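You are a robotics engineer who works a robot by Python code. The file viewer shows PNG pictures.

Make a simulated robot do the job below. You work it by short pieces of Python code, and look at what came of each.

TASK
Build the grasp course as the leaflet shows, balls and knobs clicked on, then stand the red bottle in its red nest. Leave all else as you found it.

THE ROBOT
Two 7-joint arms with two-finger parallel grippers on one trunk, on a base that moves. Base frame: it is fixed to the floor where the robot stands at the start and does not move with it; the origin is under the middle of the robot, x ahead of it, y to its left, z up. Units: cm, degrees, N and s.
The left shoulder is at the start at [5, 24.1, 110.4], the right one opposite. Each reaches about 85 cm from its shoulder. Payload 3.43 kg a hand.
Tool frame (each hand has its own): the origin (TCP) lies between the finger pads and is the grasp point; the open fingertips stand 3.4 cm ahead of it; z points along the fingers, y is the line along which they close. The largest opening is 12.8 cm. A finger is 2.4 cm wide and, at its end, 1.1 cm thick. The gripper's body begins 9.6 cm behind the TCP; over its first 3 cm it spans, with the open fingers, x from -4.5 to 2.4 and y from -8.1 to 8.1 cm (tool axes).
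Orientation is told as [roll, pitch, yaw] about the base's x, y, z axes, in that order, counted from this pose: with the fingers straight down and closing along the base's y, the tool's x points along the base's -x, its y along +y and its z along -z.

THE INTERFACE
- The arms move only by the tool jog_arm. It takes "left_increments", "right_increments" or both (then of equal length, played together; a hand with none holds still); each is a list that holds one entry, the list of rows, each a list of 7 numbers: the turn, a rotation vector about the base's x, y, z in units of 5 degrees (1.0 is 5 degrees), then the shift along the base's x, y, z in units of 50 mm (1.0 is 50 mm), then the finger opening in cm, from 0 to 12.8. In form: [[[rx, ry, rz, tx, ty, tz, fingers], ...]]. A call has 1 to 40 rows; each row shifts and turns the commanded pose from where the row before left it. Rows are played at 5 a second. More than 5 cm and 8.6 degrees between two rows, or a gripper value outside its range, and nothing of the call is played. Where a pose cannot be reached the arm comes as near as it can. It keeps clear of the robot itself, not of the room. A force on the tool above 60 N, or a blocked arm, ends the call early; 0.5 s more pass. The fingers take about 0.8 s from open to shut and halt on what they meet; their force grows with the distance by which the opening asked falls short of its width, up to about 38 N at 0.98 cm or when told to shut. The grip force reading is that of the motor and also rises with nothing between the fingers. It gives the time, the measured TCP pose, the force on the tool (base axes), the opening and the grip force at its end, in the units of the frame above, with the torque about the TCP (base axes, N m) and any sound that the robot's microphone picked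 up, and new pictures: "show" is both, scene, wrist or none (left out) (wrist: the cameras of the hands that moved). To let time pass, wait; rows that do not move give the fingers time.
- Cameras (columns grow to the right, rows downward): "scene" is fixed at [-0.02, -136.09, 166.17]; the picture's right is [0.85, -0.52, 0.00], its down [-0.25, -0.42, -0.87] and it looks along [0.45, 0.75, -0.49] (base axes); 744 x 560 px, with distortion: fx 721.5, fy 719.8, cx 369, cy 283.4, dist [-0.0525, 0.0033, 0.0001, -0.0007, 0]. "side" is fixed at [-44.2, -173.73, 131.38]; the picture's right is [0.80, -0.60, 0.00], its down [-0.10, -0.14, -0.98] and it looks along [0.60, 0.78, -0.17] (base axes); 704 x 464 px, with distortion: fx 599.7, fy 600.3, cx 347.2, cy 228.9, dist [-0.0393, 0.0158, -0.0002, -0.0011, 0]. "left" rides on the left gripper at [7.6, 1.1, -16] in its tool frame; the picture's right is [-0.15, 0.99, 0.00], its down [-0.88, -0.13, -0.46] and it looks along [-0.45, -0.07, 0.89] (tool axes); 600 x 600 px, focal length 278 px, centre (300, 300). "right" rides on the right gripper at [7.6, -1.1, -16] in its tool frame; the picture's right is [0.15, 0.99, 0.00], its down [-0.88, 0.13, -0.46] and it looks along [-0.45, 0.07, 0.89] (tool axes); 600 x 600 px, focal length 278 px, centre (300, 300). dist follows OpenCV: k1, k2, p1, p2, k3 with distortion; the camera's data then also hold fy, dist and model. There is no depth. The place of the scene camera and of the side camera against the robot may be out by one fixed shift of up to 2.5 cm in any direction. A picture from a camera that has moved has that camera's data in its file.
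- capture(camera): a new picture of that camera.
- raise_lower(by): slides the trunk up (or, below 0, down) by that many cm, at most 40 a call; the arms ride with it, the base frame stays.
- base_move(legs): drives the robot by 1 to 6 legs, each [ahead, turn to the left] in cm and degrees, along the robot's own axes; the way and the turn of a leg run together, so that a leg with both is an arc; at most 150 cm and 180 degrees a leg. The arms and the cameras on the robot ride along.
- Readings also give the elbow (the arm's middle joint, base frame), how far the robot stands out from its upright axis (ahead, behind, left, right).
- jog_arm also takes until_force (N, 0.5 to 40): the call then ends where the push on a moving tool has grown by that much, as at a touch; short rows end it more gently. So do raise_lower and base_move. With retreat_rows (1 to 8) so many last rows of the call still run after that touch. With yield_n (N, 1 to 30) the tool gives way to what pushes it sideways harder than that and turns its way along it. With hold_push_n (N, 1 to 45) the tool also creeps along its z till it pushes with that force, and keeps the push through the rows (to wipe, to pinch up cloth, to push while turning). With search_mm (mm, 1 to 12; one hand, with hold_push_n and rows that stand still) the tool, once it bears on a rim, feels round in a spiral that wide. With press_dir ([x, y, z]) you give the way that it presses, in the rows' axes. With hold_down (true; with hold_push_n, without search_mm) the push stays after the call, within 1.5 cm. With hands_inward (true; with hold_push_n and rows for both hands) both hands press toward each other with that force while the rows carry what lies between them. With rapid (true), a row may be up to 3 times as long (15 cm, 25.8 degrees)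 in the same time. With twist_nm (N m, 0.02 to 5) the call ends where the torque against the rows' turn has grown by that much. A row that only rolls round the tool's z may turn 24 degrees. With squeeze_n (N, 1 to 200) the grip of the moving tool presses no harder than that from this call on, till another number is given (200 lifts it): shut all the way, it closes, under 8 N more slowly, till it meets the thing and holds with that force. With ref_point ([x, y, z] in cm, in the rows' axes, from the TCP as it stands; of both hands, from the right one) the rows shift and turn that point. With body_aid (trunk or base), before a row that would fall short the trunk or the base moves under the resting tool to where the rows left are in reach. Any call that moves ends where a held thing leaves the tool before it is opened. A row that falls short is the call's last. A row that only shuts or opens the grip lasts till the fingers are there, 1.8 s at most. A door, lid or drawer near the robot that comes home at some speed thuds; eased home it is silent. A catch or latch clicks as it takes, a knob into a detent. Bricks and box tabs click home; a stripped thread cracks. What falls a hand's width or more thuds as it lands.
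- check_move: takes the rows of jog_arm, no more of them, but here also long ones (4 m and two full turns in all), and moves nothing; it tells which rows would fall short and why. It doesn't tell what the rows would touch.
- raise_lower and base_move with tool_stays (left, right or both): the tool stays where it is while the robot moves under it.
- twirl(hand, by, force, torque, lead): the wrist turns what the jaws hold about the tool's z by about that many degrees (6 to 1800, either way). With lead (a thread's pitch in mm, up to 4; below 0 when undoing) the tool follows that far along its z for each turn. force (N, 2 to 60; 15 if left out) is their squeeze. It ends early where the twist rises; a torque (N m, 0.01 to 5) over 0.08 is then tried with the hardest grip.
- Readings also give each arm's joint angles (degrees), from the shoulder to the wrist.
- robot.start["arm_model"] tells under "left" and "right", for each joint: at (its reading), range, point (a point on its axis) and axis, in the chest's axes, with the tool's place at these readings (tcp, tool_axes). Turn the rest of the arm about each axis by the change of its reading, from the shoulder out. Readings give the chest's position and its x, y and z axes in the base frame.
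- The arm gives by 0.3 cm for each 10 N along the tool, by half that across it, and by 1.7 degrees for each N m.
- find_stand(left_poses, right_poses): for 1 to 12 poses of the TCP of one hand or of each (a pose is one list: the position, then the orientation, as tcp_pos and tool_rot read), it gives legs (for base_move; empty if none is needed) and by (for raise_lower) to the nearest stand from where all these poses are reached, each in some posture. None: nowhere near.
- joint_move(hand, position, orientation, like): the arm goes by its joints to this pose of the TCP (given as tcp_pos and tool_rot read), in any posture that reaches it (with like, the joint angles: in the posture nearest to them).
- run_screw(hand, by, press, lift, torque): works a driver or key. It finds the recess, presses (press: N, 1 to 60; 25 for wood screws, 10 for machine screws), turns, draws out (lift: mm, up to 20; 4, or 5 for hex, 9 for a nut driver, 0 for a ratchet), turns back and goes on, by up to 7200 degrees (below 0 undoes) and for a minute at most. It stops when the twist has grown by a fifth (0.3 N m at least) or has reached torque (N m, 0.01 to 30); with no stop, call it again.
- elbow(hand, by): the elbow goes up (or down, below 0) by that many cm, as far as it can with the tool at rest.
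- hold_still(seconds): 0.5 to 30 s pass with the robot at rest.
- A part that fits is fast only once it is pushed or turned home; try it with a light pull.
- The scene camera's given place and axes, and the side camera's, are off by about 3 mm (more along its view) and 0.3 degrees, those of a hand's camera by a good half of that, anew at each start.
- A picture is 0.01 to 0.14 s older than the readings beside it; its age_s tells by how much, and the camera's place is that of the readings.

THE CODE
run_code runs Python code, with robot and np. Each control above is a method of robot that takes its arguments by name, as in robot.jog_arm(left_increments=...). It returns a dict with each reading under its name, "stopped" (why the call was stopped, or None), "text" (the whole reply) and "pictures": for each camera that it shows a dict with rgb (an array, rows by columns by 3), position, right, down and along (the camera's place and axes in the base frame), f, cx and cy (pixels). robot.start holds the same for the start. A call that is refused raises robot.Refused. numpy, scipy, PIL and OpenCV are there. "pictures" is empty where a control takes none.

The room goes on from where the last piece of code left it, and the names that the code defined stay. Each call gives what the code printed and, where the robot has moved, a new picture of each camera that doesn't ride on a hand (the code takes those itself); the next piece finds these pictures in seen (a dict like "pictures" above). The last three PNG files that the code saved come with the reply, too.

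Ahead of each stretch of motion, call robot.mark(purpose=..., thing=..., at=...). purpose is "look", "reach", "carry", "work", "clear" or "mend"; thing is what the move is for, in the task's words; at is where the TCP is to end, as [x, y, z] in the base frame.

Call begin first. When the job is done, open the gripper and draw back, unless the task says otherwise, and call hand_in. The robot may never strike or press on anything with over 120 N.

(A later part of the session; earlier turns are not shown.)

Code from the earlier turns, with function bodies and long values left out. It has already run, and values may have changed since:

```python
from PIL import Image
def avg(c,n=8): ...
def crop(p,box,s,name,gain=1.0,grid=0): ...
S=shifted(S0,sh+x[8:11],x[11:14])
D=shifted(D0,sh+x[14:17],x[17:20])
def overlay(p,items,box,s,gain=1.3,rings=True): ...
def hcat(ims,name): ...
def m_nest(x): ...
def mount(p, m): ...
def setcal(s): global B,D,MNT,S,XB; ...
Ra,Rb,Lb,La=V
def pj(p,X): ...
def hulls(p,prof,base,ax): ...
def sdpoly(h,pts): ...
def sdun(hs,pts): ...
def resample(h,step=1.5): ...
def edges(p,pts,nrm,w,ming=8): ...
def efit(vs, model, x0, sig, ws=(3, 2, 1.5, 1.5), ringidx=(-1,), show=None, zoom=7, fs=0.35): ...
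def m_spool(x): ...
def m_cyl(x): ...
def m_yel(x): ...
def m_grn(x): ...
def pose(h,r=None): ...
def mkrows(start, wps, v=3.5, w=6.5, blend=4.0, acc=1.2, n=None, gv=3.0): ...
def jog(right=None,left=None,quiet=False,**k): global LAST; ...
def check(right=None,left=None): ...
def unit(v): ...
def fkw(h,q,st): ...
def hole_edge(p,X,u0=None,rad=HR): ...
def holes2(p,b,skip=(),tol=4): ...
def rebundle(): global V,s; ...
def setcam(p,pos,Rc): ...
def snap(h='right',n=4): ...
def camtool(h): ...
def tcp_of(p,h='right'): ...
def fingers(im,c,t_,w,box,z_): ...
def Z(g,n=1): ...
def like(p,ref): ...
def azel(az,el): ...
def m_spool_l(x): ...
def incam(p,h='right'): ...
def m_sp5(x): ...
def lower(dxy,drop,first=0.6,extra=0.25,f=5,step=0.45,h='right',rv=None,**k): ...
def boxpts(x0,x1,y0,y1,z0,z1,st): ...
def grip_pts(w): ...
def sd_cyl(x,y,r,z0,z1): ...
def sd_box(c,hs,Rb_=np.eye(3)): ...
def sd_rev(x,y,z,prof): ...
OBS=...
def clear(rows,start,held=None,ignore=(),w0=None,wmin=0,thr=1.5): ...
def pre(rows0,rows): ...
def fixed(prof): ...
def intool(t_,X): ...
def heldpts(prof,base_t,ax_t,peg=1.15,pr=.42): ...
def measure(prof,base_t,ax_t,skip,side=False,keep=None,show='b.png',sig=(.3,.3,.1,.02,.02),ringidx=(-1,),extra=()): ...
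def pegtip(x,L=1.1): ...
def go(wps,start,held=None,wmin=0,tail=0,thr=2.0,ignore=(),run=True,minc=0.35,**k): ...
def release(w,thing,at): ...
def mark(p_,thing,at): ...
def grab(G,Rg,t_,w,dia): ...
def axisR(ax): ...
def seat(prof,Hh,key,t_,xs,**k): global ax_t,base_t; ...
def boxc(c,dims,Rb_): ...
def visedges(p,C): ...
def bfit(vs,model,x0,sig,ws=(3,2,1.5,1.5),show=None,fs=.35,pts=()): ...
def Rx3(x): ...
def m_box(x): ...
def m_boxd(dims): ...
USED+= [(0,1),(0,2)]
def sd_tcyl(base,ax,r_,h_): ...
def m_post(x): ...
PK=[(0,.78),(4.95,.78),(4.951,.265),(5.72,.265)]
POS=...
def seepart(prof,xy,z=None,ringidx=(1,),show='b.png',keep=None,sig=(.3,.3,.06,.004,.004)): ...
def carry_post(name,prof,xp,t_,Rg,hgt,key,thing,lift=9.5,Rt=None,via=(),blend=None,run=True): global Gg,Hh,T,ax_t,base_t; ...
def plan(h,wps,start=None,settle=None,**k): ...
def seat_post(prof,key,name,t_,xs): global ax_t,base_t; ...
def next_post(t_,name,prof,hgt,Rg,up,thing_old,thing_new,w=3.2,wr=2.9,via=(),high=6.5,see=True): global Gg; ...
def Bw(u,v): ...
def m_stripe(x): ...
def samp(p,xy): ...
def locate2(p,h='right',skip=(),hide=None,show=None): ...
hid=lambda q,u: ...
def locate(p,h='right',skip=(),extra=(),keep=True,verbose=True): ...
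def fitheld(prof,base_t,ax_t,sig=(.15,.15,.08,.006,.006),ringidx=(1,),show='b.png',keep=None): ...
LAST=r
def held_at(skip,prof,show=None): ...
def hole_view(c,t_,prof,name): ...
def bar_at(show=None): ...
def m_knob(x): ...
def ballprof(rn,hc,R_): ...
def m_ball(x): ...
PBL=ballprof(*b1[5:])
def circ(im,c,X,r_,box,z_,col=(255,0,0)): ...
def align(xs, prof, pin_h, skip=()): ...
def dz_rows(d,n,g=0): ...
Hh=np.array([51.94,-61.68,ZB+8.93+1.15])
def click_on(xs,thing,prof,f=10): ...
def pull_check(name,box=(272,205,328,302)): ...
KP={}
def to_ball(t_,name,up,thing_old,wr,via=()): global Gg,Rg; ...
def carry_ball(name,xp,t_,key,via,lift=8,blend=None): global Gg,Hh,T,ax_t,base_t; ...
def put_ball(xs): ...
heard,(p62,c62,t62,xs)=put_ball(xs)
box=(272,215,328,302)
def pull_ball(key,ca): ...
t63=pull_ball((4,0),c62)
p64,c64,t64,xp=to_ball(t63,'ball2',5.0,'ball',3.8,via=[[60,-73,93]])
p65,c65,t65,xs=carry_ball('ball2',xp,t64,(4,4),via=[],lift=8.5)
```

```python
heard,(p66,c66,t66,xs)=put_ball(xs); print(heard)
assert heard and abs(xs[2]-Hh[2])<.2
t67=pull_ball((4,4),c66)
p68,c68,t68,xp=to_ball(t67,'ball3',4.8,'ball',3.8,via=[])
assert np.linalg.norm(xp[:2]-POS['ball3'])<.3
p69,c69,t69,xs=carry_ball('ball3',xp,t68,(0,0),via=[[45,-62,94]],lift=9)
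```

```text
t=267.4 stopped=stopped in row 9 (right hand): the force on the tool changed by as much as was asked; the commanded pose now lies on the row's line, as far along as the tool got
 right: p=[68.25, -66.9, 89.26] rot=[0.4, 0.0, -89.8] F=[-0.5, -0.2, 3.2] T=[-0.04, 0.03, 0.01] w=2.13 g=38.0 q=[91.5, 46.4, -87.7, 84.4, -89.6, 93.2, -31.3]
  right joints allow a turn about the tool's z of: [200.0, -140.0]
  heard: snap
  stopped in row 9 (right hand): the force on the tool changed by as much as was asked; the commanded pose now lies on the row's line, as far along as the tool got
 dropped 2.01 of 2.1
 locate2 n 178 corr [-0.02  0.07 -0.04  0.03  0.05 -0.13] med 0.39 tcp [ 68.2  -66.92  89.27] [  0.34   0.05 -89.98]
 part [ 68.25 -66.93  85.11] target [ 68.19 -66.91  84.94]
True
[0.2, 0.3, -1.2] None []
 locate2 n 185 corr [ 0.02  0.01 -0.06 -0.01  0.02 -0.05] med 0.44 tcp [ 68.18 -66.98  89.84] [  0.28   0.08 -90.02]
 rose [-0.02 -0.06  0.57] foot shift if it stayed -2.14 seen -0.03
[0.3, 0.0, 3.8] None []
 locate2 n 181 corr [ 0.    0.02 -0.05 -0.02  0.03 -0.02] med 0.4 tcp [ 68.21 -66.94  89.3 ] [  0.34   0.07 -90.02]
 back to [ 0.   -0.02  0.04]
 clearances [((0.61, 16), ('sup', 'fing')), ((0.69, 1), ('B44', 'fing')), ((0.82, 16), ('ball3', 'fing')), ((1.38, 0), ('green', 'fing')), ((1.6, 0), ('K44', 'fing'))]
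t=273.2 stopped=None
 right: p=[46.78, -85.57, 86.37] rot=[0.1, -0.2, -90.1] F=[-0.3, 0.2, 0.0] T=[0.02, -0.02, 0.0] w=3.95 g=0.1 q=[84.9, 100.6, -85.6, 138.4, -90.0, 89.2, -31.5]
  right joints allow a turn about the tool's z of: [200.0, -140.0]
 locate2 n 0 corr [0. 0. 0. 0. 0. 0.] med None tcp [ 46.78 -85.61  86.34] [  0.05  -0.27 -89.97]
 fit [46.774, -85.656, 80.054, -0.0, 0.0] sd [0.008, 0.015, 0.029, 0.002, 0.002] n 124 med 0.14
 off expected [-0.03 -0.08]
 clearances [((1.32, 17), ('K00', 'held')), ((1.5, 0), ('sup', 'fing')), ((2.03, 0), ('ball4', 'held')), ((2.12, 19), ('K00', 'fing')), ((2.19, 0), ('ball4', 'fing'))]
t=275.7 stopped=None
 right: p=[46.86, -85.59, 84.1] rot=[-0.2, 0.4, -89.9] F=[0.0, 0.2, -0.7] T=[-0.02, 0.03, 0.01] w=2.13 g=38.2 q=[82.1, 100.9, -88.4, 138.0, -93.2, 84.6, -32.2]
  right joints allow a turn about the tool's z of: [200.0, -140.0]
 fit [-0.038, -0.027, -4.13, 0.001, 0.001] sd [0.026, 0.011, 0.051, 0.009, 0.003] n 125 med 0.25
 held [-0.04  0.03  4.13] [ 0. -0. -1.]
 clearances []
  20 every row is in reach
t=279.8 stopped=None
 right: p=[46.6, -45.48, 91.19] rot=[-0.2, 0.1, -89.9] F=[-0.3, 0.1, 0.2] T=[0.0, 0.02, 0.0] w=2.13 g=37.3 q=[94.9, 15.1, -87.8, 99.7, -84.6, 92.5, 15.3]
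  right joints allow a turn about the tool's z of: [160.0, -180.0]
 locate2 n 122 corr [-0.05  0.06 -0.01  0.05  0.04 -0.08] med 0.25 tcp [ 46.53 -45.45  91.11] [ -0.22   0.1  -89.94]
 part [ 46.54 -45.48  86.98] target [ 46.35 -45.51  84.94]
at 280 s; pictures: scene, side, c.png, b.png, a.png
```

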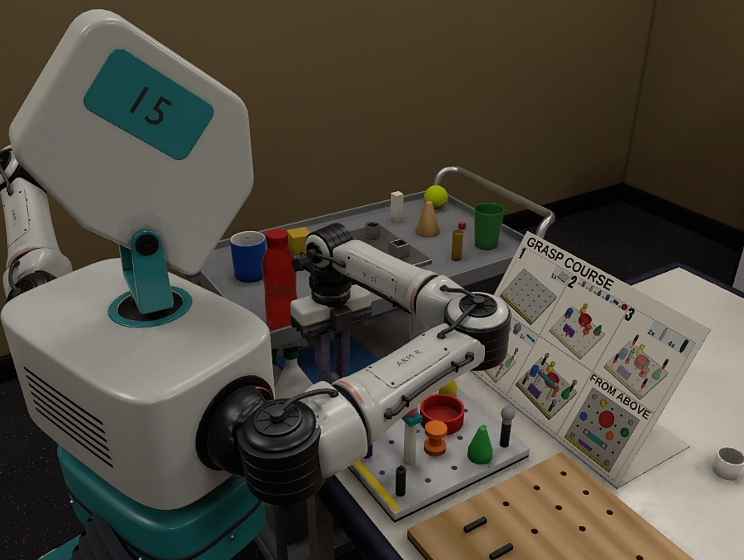

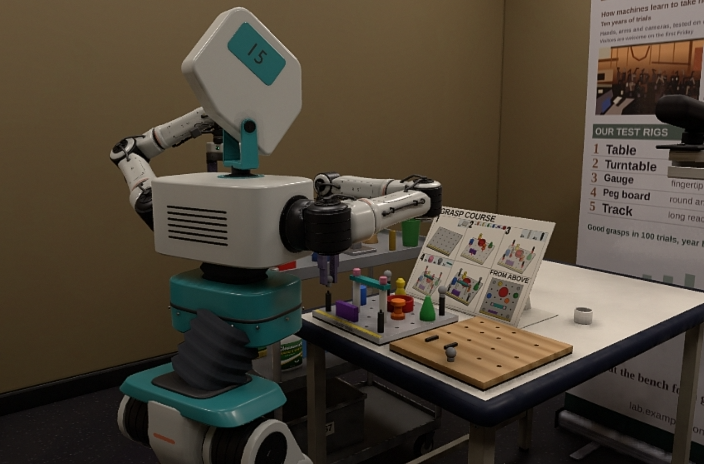

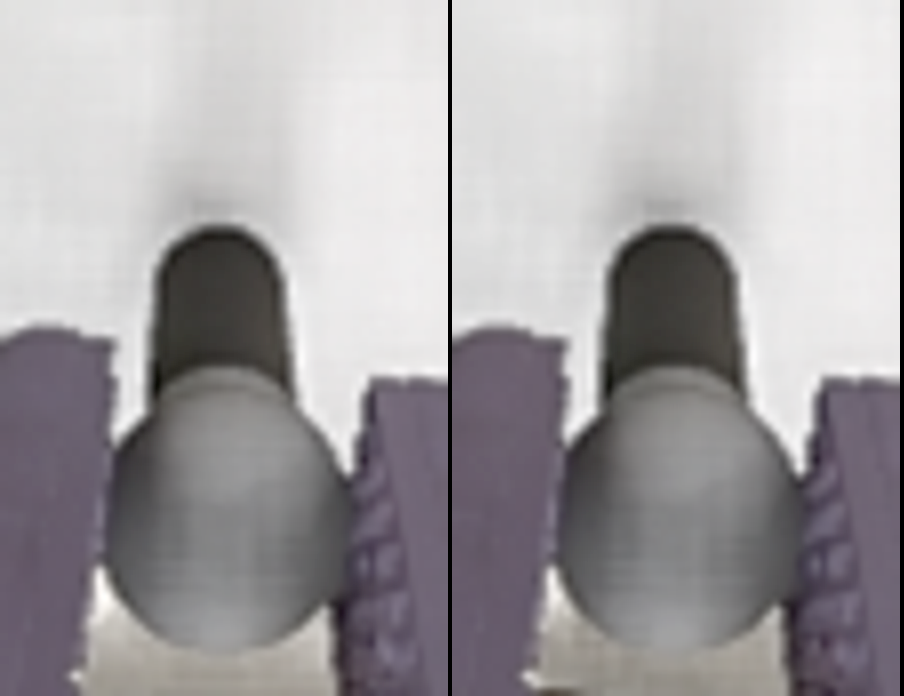

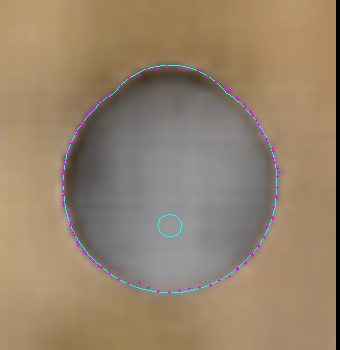

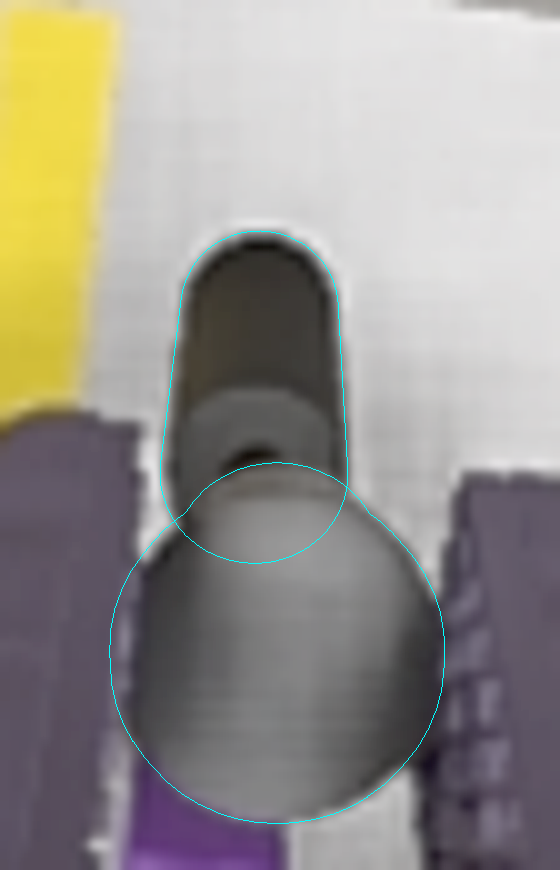

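```python
Hh[:2]+=[0.015,-0.02]
heard,(p70,c70,t70,xs)=put_ball(xs); print(heard)
assert heard and abs(xs[2]-Hh[2])<.2
t71=pull_ball((0,0),c70)
p72,c72,t72,xp=to_ball(t71,'ball4',5.0,'ball',3.8,via=[[45,-66,94]])
assert np.linalg.norm(xp[:2]-POS['ball4'])<.3
p73,c73,t73,xs=carry_ball('ball4',xp,t72,(0,4),via=[],lift=8.5)
```

```text
locate2 n 118 corr [ 0.02 -0.03 -0.04 -0.    0.02  0.01] med 0.24 tcp [ 46.41 -45.51  90.28] [ -0.24   0.05 -89.89]
 part [ 46.42 -45.54  86.15] target [ 46.37 -45.53  84.94]
t=282.9 stopped=stopped in row 8 (right hand): the force on the tool changed by as much as was asked; the commanded pose now lies on the row's line, as far along as the tool got
 right: p=[46.4, -45.47, 89.21] rot=[-0.1, 0.1, -90.0] F=[0.9, 1.1, 0.3] T=[0.01, -0.02, 0.0] w=2.13 g=38.2 q=[93.1, 15.2, -89.2, 100.5, -86.6, 90.9, 15.9]
  right joints allow a turn about the tool's z of: [190.0, -180.0]
  heard: snap
  stopped in row 8 (right hand): the force on the tool changed by as much as was asked; the commanded pose now lies on the row's line, as far along as the tool got
 dropped 1.07 of 1.21
 locate2 n 115 corr [-0.05  0.03 -0.04  0.03  0.05 -0.07] med 0.26 tcp [ 46.28 -45.48  89.19] [ -0.16   0.09 -90.04]
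 part [ 46.29 -45.51  85.06] target [ 46.37 -45.53  84.94]
True
[0.3, 1.0, -0.8] None []
 locate2 n 115 corr [-0.06  0.03 -0.08  0.05  0.09 -0.  ] med 0.23 tcp [ 46.31 -45.46  89.74] [ -0.24   0.09 -89.93]
 rose [0.03 0.02 0.55] foot shift if it stayed -1.39 seen -0.02
[0.2, 0.0, 0.6] stopped in row 3 (right hand): the force on the tool changed by as much as was asked; the commanded pose now lies on the row's line, as far along as the tool got []
 locate2 n 113 corr [ 0.02 -0.04 -0.03 -0.01  0.01 -0.05] med 0.22 tcp [ 46.32 -45.53  89.2 ] [ -0.03   0.17 -90.11]
 back to [ 0.04 -0.05  0.01]
 clearances [((0.67, 0), ('B00', 'fing')), ((0.82, 21), ('ball4', 'fing')), ((1.48, 0), ('K00', 'fing'))]
t=290.0 stopped=None
 right: p=[46.63, -90.01, 86.72] rot=[-0.1, -0.2, -90.0] F=[0.0, -0.6, 0.0] T=[0.02, 0.02, -0.03] w=4.05 g=0.0 q=[86.4, 108.8, -87.1, 135.6, -89.5, 88.9, -42.7]
  right joints allow a turn about the tool's z of: [210.0, -130.0]
 locate2 n 0 corr [0. 0. 0. 0. 0. 0.] med None tcp [ 46.75 -90.07  86.66] [ -0.11  -0.16 -89.95]
 fit [46.866, -90.228, 80.056, 0.0, 0.0] sd [0.008, 0.015, 0.029, 0.002, 0.002] n 124 med 0.13
 off expected [ 0.01 -0.16]
 clearances [((1.33, 14), ('K04', 'held')), ((2.15, 14), ('K04', 'fing'))]
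t=292.4 stopped=None
 right: p=[46.84, -90.13, 84.09] rot=[-0.2, -0.2, -90.0] F=[-0.7, -0.8, 0.6] T=[-0.03, 0.0, 0.03] w=2.13 g=38.2 q=[83.5, 108.5, -90.8, 134.9, -93.4, 83.8, -42.9]
  right joints allow a turn about the tool's z of: [210.0, -130.0]
 fit [0.048, -0.035, -4.116, -0.0, 0.0] sd [0.026, 0.011, 0.051, 0.009, 0.003] n 124 med 0.27
 held [0.05 0.04 4.12] [-0. -0. -1.]
 clearances []
  15 every row is in reach
t=295.5 stopped=None
 right: p=[46.71, -67.17, 91.17] rot=[0.1, 0.0, -90.0] F=[0.2, -0.1, -0.2] T=[-0.05, 0.01, 0.0] w=2.13 g=37.9 q=[92.1, 58.0, -82.7, 133.1, -83.0, 95.8, 6.2]
  right joints allow a turn about the tool's z of: [160.0, -170.0]
 locate2 n 233 corr [-0.06  0.   -0.02  0.02  0.05  0.04] med 0.24 tcp [ 46.65 -67.17  91.07] [  0.02   0.05 -90.02]
 part [ 46.68 -67.12  86.95] target [ 46.64 -67.12  84.94]
at 296 s; pictures: scene, side, c.png, b.png, a.png
```

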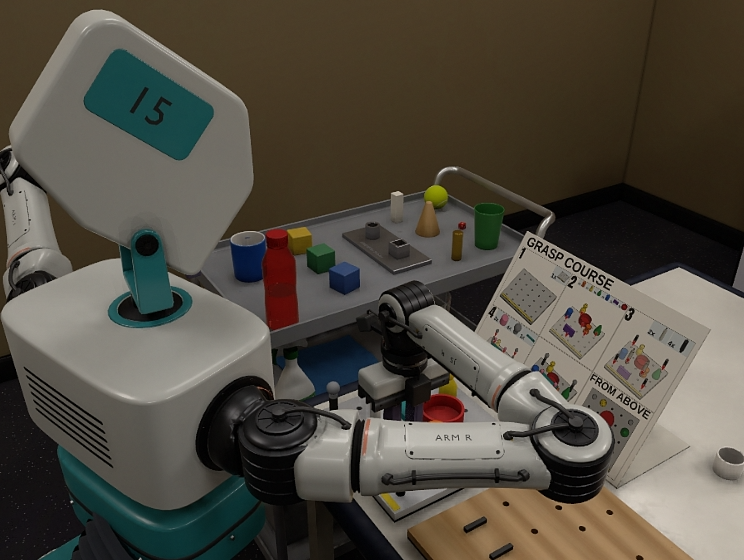

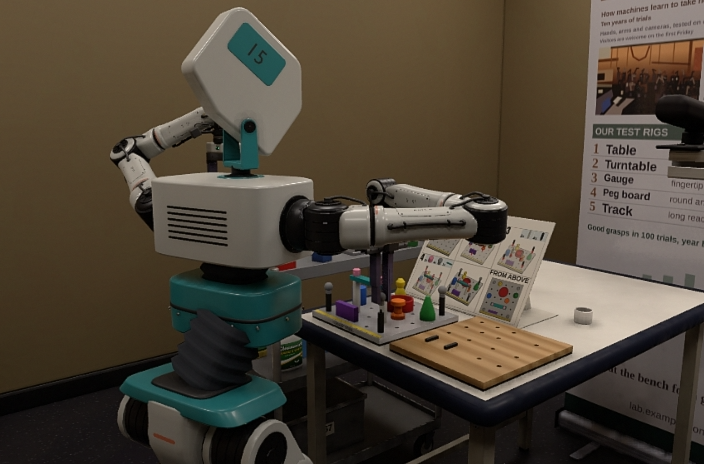

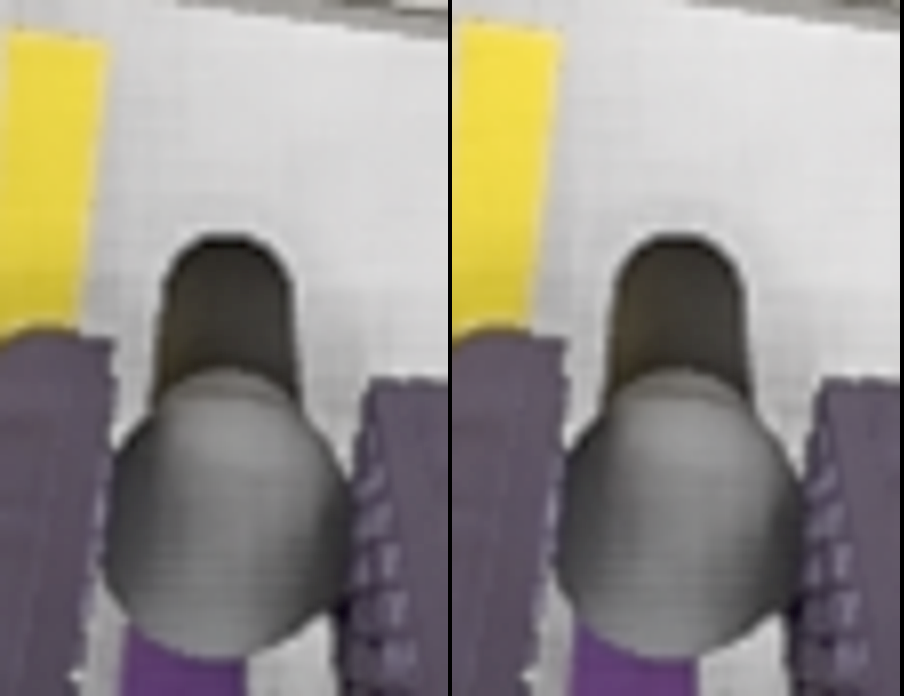

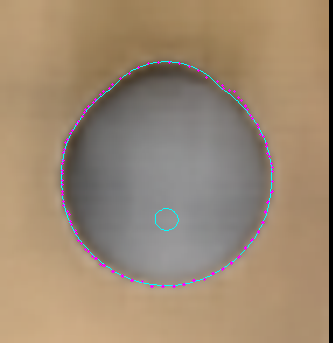

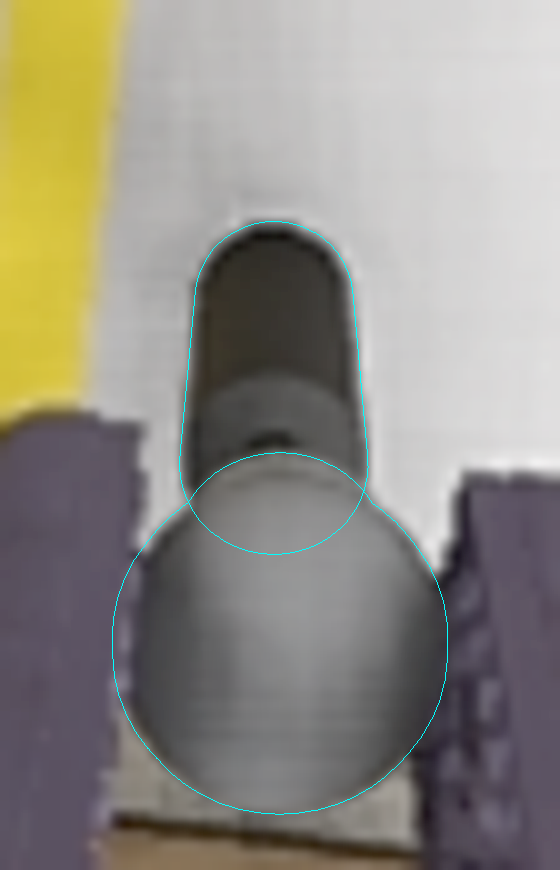

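```python
heard,(p74,c74,t74,xs)=put_ball(xs); print(heard)
assert heard and abs(xs[2]-Hh[2])<.2
t75=pull_ball((0,4),c74)
S6=like(avg('scene',8),S); D6=like(avg('side',8),D); pL=snap('left',6); cL=mount(pL,MNT['left'])
print(LAST['left_tcp_pos'],LAST['left_tool_rot'],LAST['left_joint angles'])
Image.fromarray(pL['rgb']).resize((1000,1000),Image.BICUBIC).save('a.png')
hcat([overlay(S6,[],(245,220,315,340),7,1.4),overlay(D,[],(262,198,308,280),10,1.4),overlay(Ra,[],(335,250,430,380),6,1.2)],'b.png')
crop(D6,(310,255,465,345),8,'c.png',1.4)
```

```text
t=298.1 stopped=stopped in row 9 (right hand): the force on the tool changed by as much as was asked; the commanded pose now lies on the row's line, as far along as the tool got
 right: p=[46.55, -67.15, 89.11] rot=[-0.1, -0.2, -89.9] F=[-0.7, -0.9, 1.2] T=[-0.07, 0.08, 0.02] w=2.13 g=37.8 q=[89.3, 58.1, -84.2, 133.5, -86.5, 94.1, 6.1]
  right joints allow a turn about the tool's z of: [160.0, -170.0]
  heard: snap
  stopped in row 9 (right hand): the force on the tool changed by as much as was asked; the commanded pose now lies on the row's line, as far along as the tool got
 dropped 2.06 of 2.01
 locate2 n 220 corr [ 0.02 -0.02 -0.04  0.03 -0.03 -0.04] med 0.26 tcp [ 46.58 -67.17  89.07] [ -0.14  -0.15 -89.97]
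 part [ 46.61 -67.14  84.95] target [ 46.64 -67.12  84.94]
True
[-0.8, -1.8, -0.7] None []
 locate2 n 224 corr [-0.05  0.01 -0.08  0.03  0.05 -0.03] med 0.24 tcp [ 46.6  -67.12  89.52] [ -0.23  -0.29 -89.97]
 rose [0.02 0.05 0.45] foot shift if it stayed -1.05 seen 0.15
[-0.6, -0.9, 0.8] stopped in row 3 (right hand): the force on the tool changed by as much as was asked; the commanded pose now lies on the row's line, as far along as the tool got []
 locate2 n 223 corr [-0.06 -0.01 -0.06 -0.01  0.05  0.02] med 0.25 tcp [ 46.6  -67.1   89.05] [ -0.2   -0.31 -90.  ]
 back to [ 0.02  0.07 -0.02]
[27.75, -24.19, 111.0] [-0.2, 0.1, 5.3] [129.7, 60.7, -84.9, 118.1, -51.3, 113.7, -128.6]
at 300 s; pictures: scene, side, a.png, b.png, c.png
```

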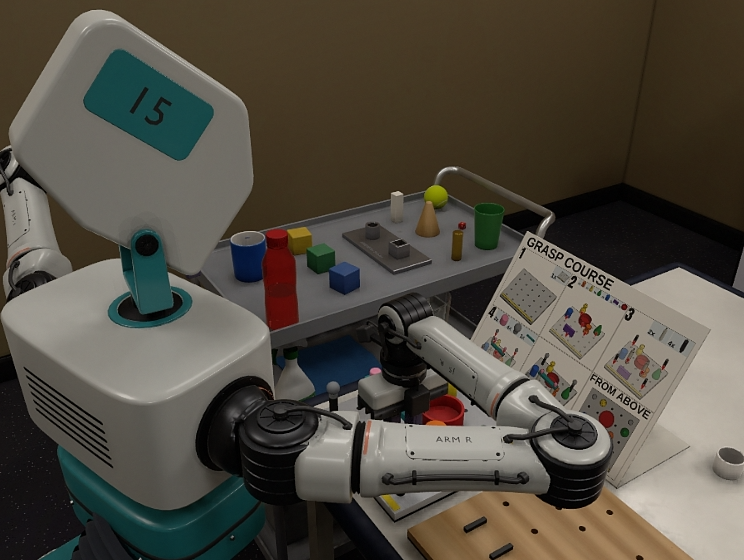

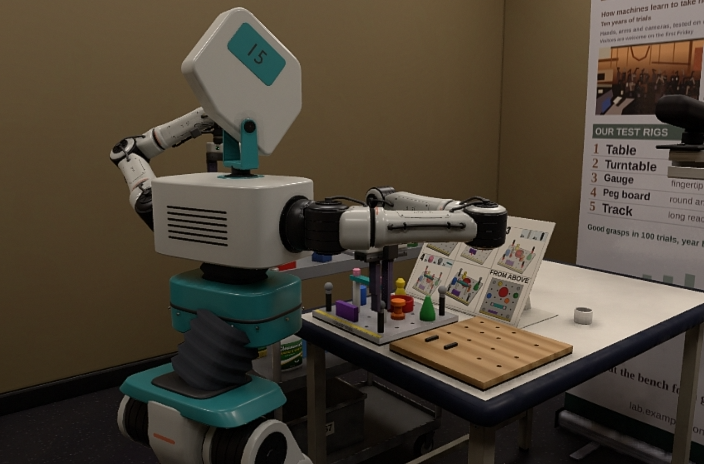

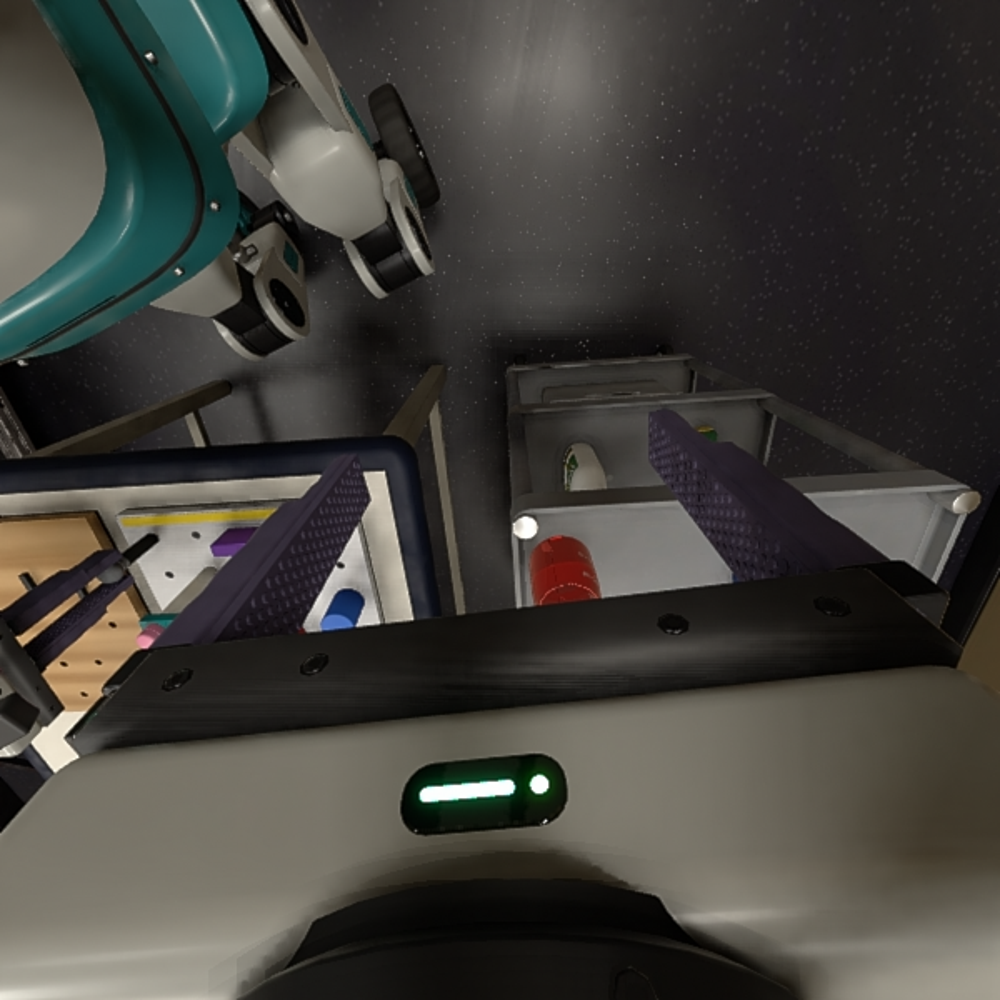

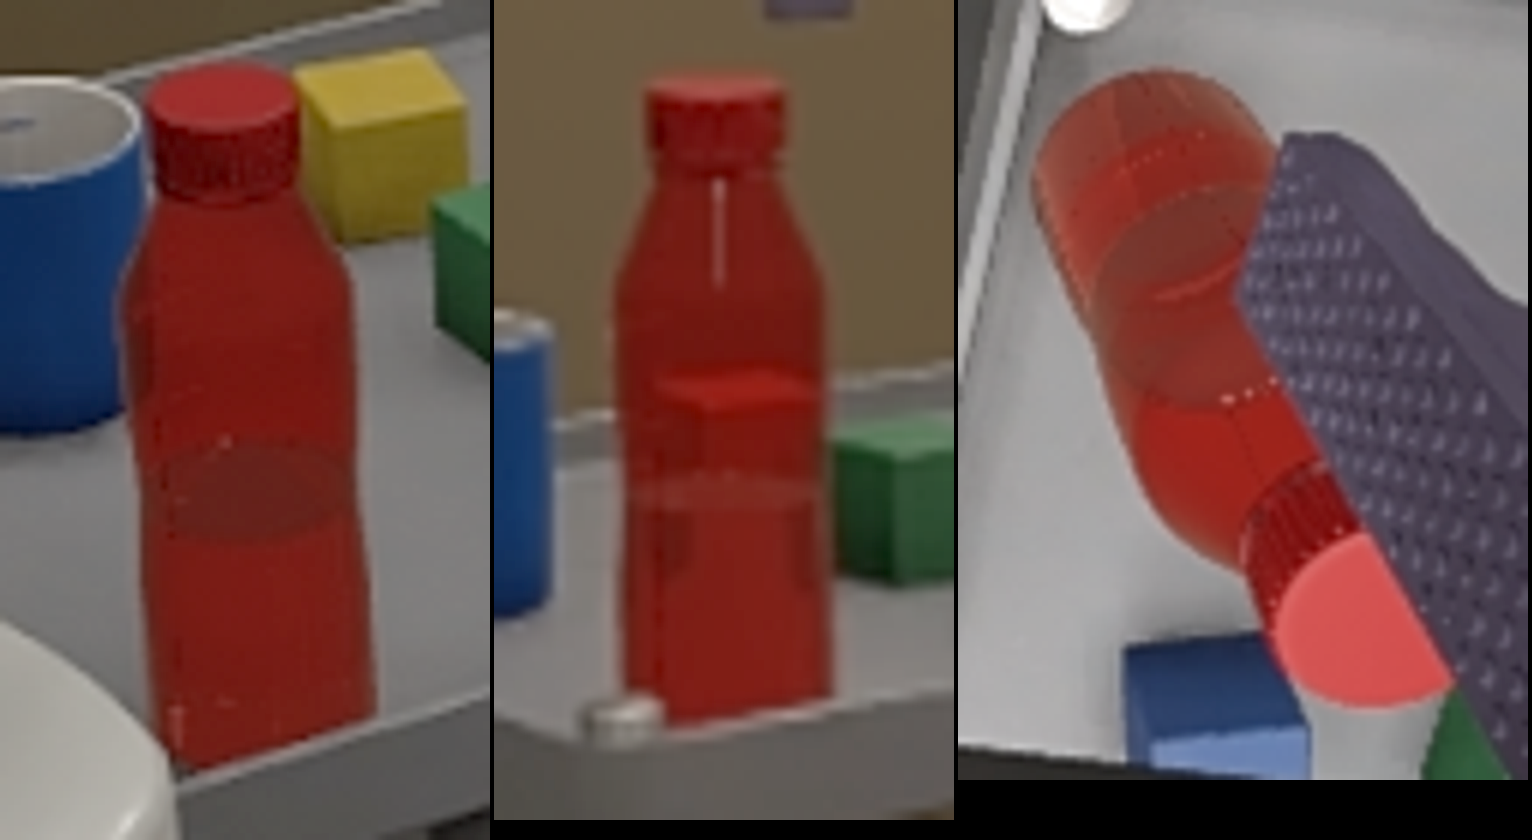

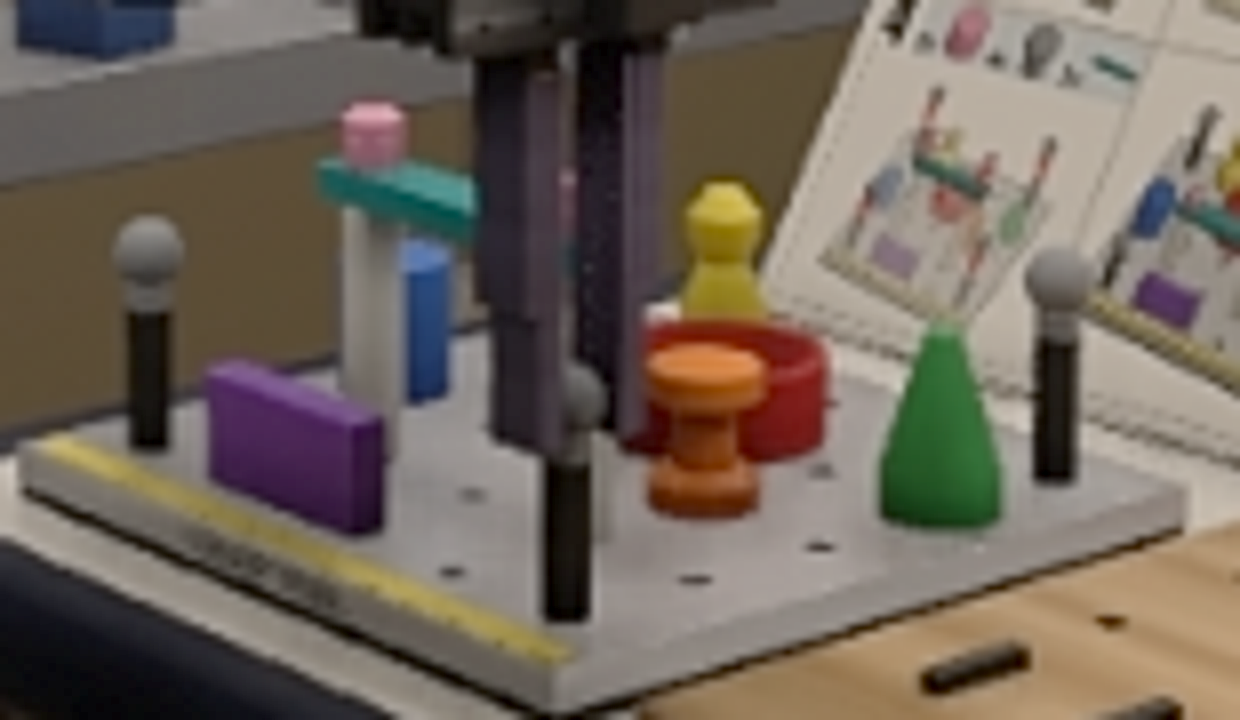

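```python
S7=like(avg('scene',4),S); D7=like(avg('side',4),D)
crop(S7,(0,0,744,560),2,'a.png',1.1,50)
crop(D7,(0,0,704,464),2,'b.png',1.1,50)
```

```text
at 300 s; pictures: a.png, b.png
```

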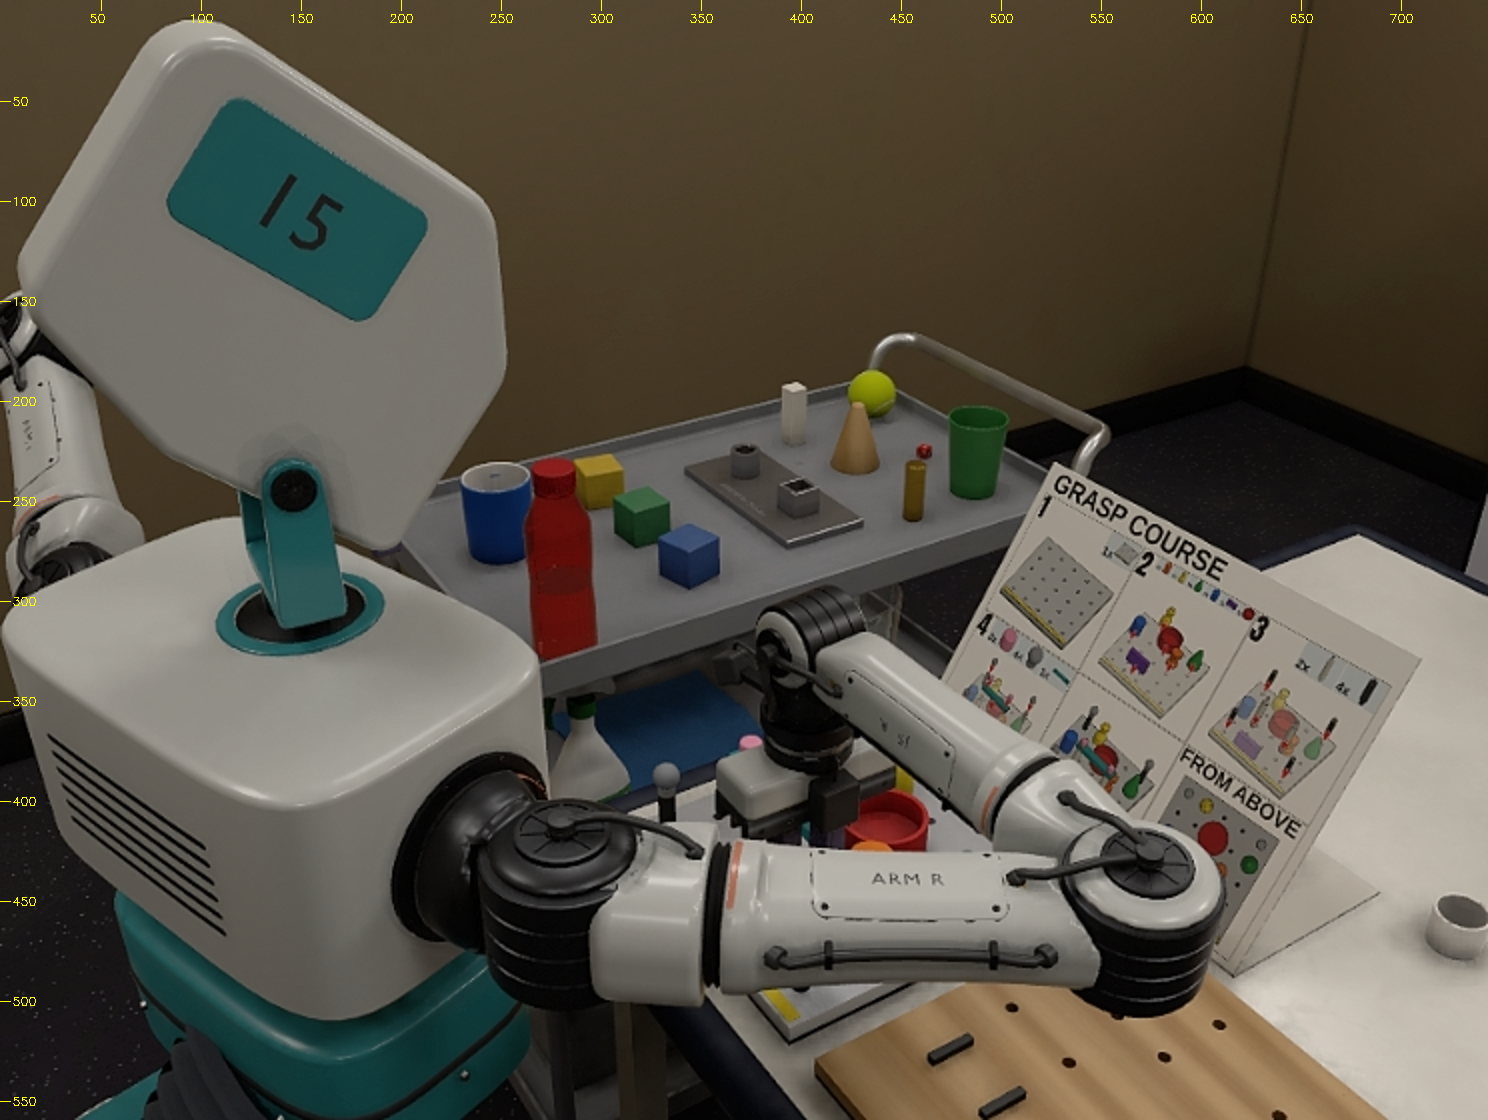

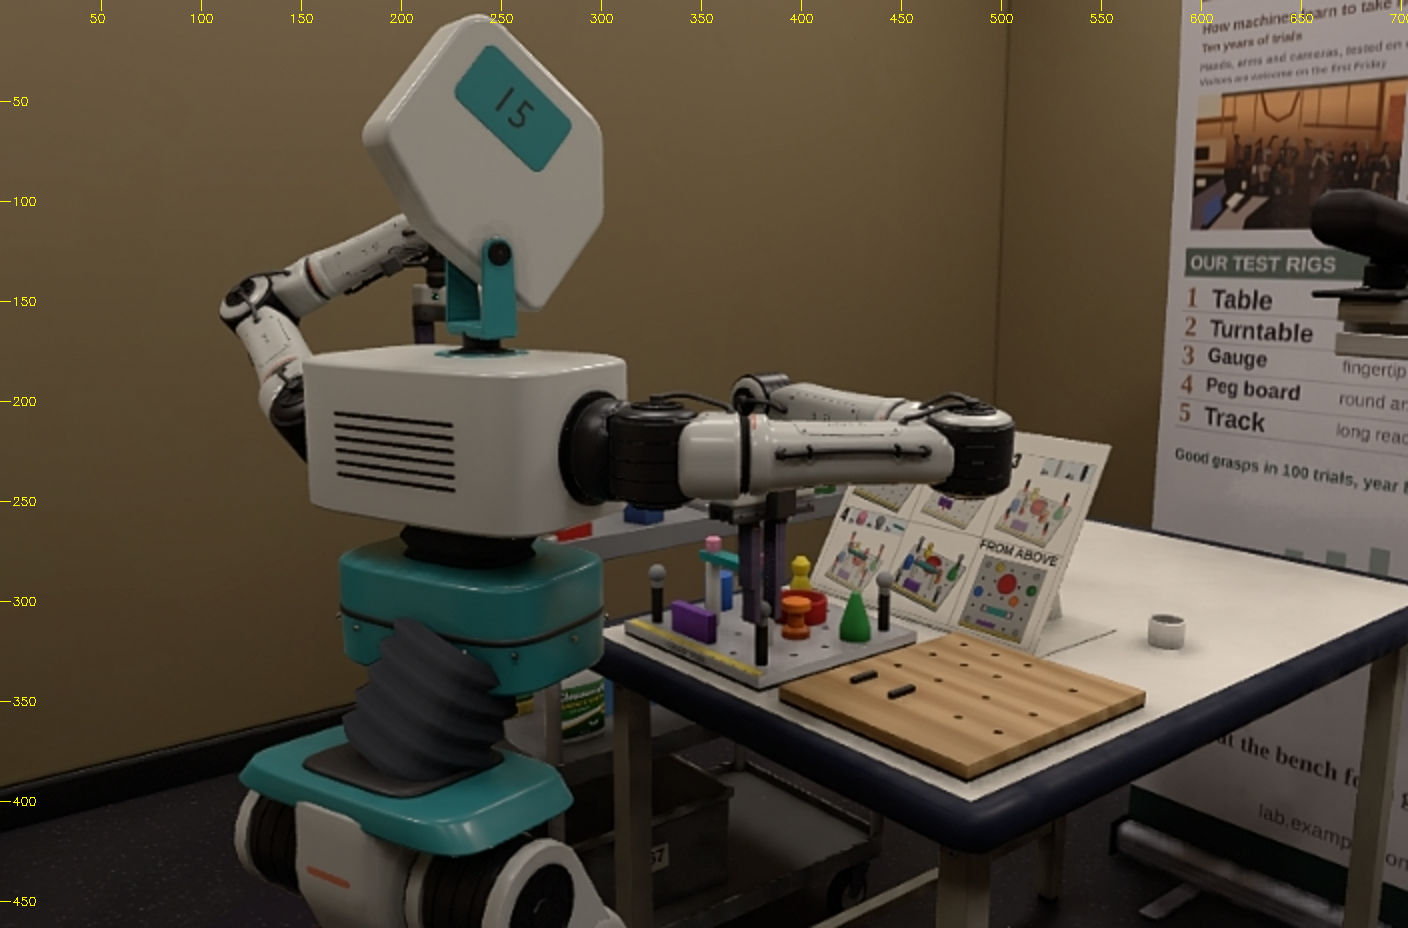

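```python
ims=[]
for nm,p in (('S7',S7),('D',D),('Ra',Ra),('cL',cL)):
    u=pj(p,np.array([[49,-19.6,84.],[49,-19.6,107.]])); print(nm,u,p['position'],p['rgb'].shape)
    c=u.mean(0); hh=max(abs(u[0,1]-u[1,1])/2+12,30); ww=max(abs(u[0,0]-u[1,0])/2+hh*.45,20)
    box=(int(c[0]-ww),int(c[1]-hh),int(c[0]+ww),int(c[1]+hh))
    s=900/(box[3]-box[1])
    crop(p,box,s,'t.png',1.2,10 if hh<100 else 25); ims.append(np.array(Image.open('t.png')))
hcat(ims[:2],'a.png'); hcat(ims[2:],'b.png')
```

```text
S7 [[283.49 328.47]
 [276.65 227.51]] [  -0.8  -135.72  165.35] (560, 744, 3)
D [[285.69 275.53]
 [284.38 201.3 ]] [ -44.98 -173.32  130.49] (464, 704, 3)
Ra [[361.68 275.94]
 [406.17 360.22]] [ 32.33 -33.13 129.65] (600, 600, 3)
cL [[332.04 332.74]
 [352.64 448.11]] [ 20.12 -23.77 127.14] (600, 600, 3)
at 300 s; pictures: t.png, a.png, b.png
```

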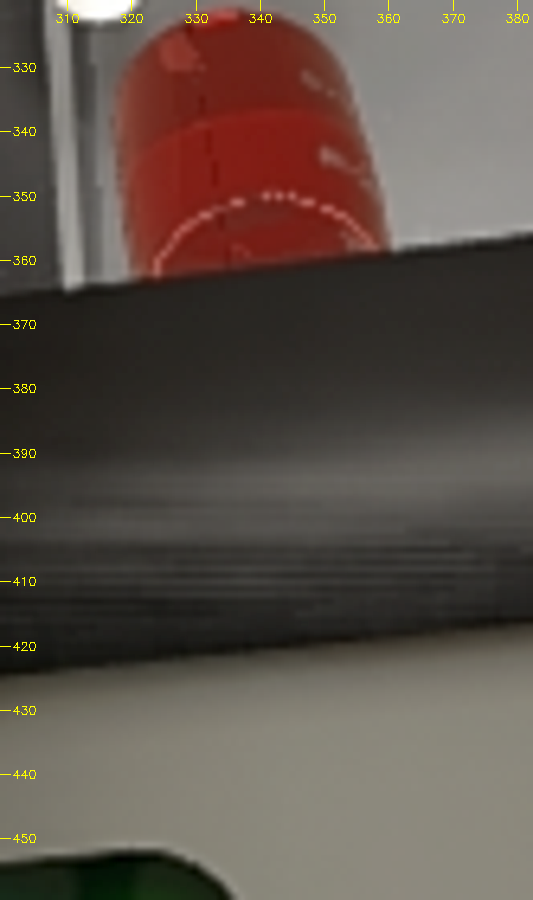

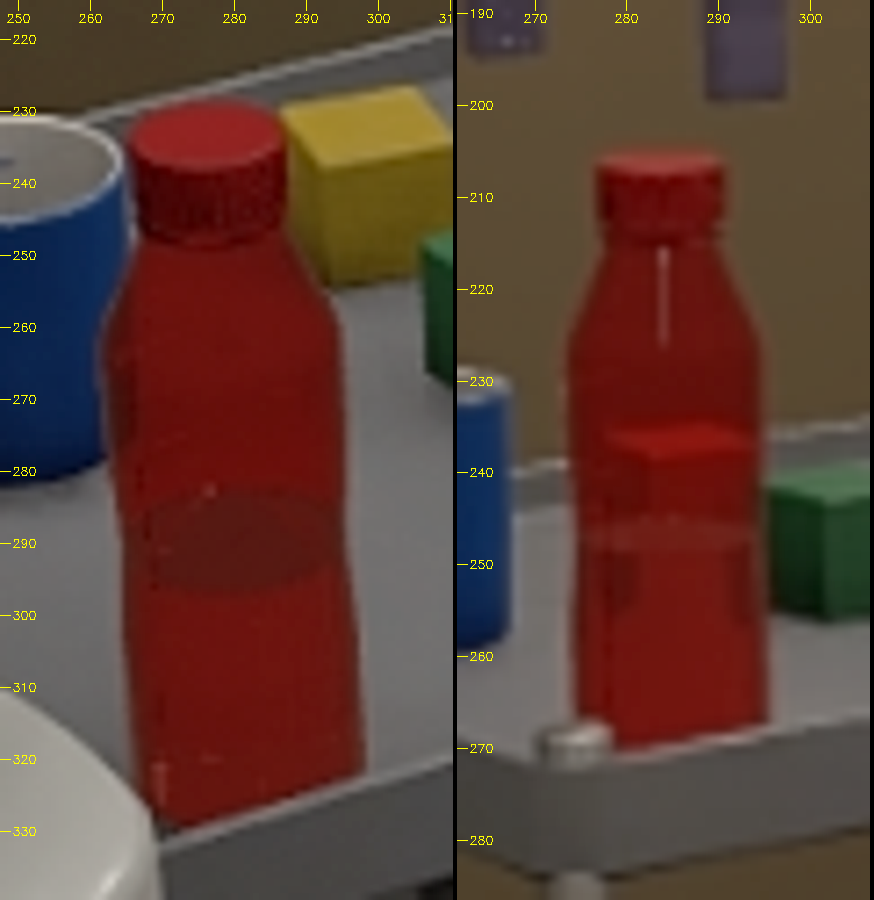

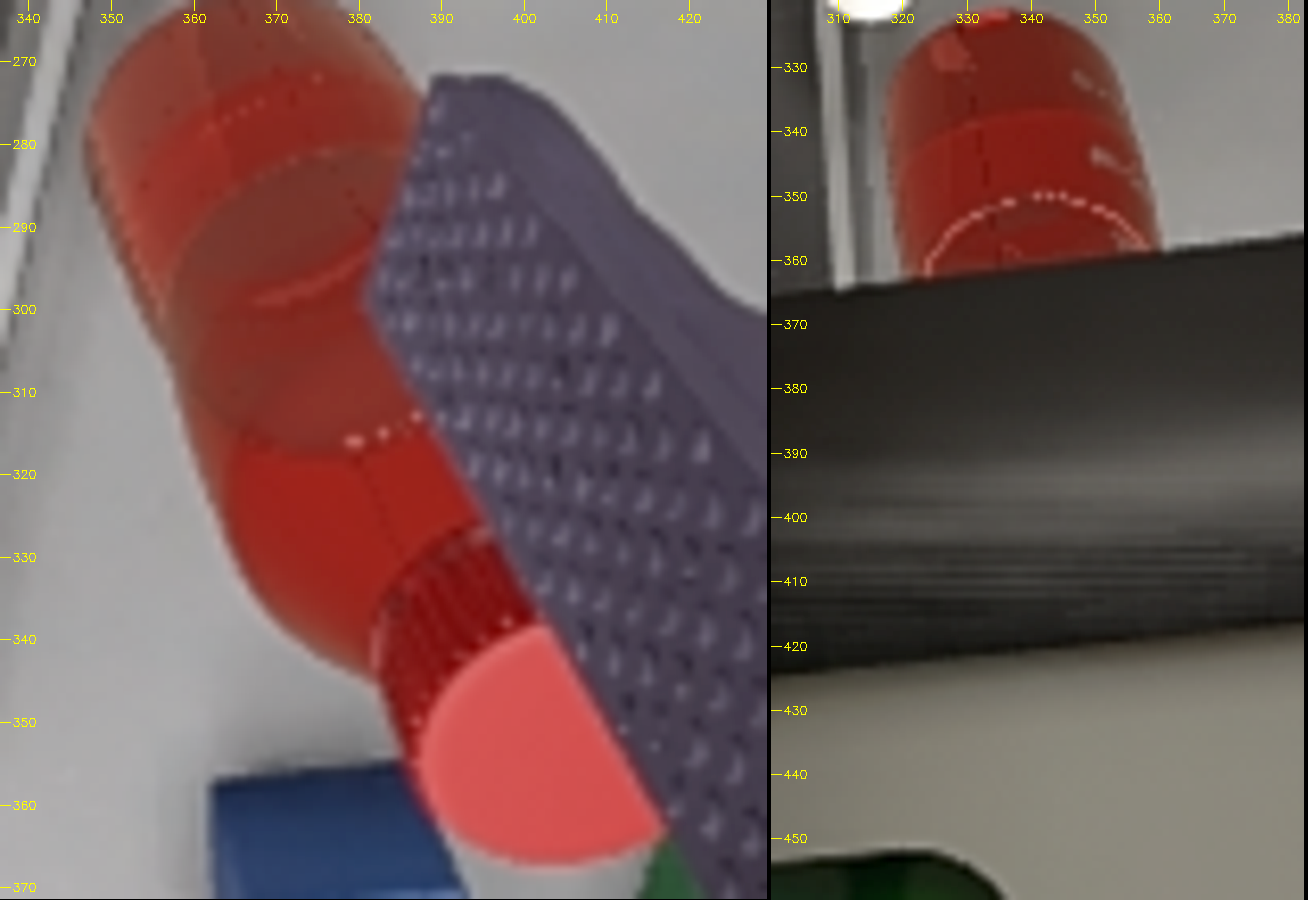

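```python
def botm(x):
    X,Y,z0,zt,rc,hc,rn,zs,rb,rw,zw,rb0=x
    H=zt-z0
    prof=[(0,rb0-.35),(.35,rb0),(zw-z0-3.5,rb0),(zw-z0,rw),(zw-z0+3.5,rb),(zs-z0,rb),(H-hc-.5,rn),(H-hc-.01,rn),(H-hc,rc),(H,rc)]
    return prof,np.array([X,Y,z0]),[0,0,1]
kS=lambda u:u[:,1]<320-(u[:,0]-298)*.3
kD=lambda u:u[:,1]<265
kR=lambda u:(u[:,0]<380+np.abs(u[:,1]-300)*.33-3)|((u[:,1]>358)&(u[:,0]<412))
kL=lambda u:u[:,1]<355
xb=efit([(S7,kS),(D,kD),(Ra,kR),(cL,kL)],botm,[49,-19.6,85.3,105.8,2.0,2.0,1.7,100,3.1,2.9,94,3.1],[.4,.4,.5,.5,.2,.3,.2,.7,.2,.2,1,.2],ws=(3,3,2,1.5,1.5),show='a.png')
```

```text
fit [49.052, -19.075, 84.96, 105.568, 2.051, 2.012, 1.76, 99.449, 3.261, 3.105, 93.121, 3.315] sd [0.016, 0.016, 0.059, 0.031, 0.017, 0.121, 0.073, 0.097, 0.02, 0.03, 0.314, 0.015] n 550 med 0.16
at 300 s; pictures: a.png
```

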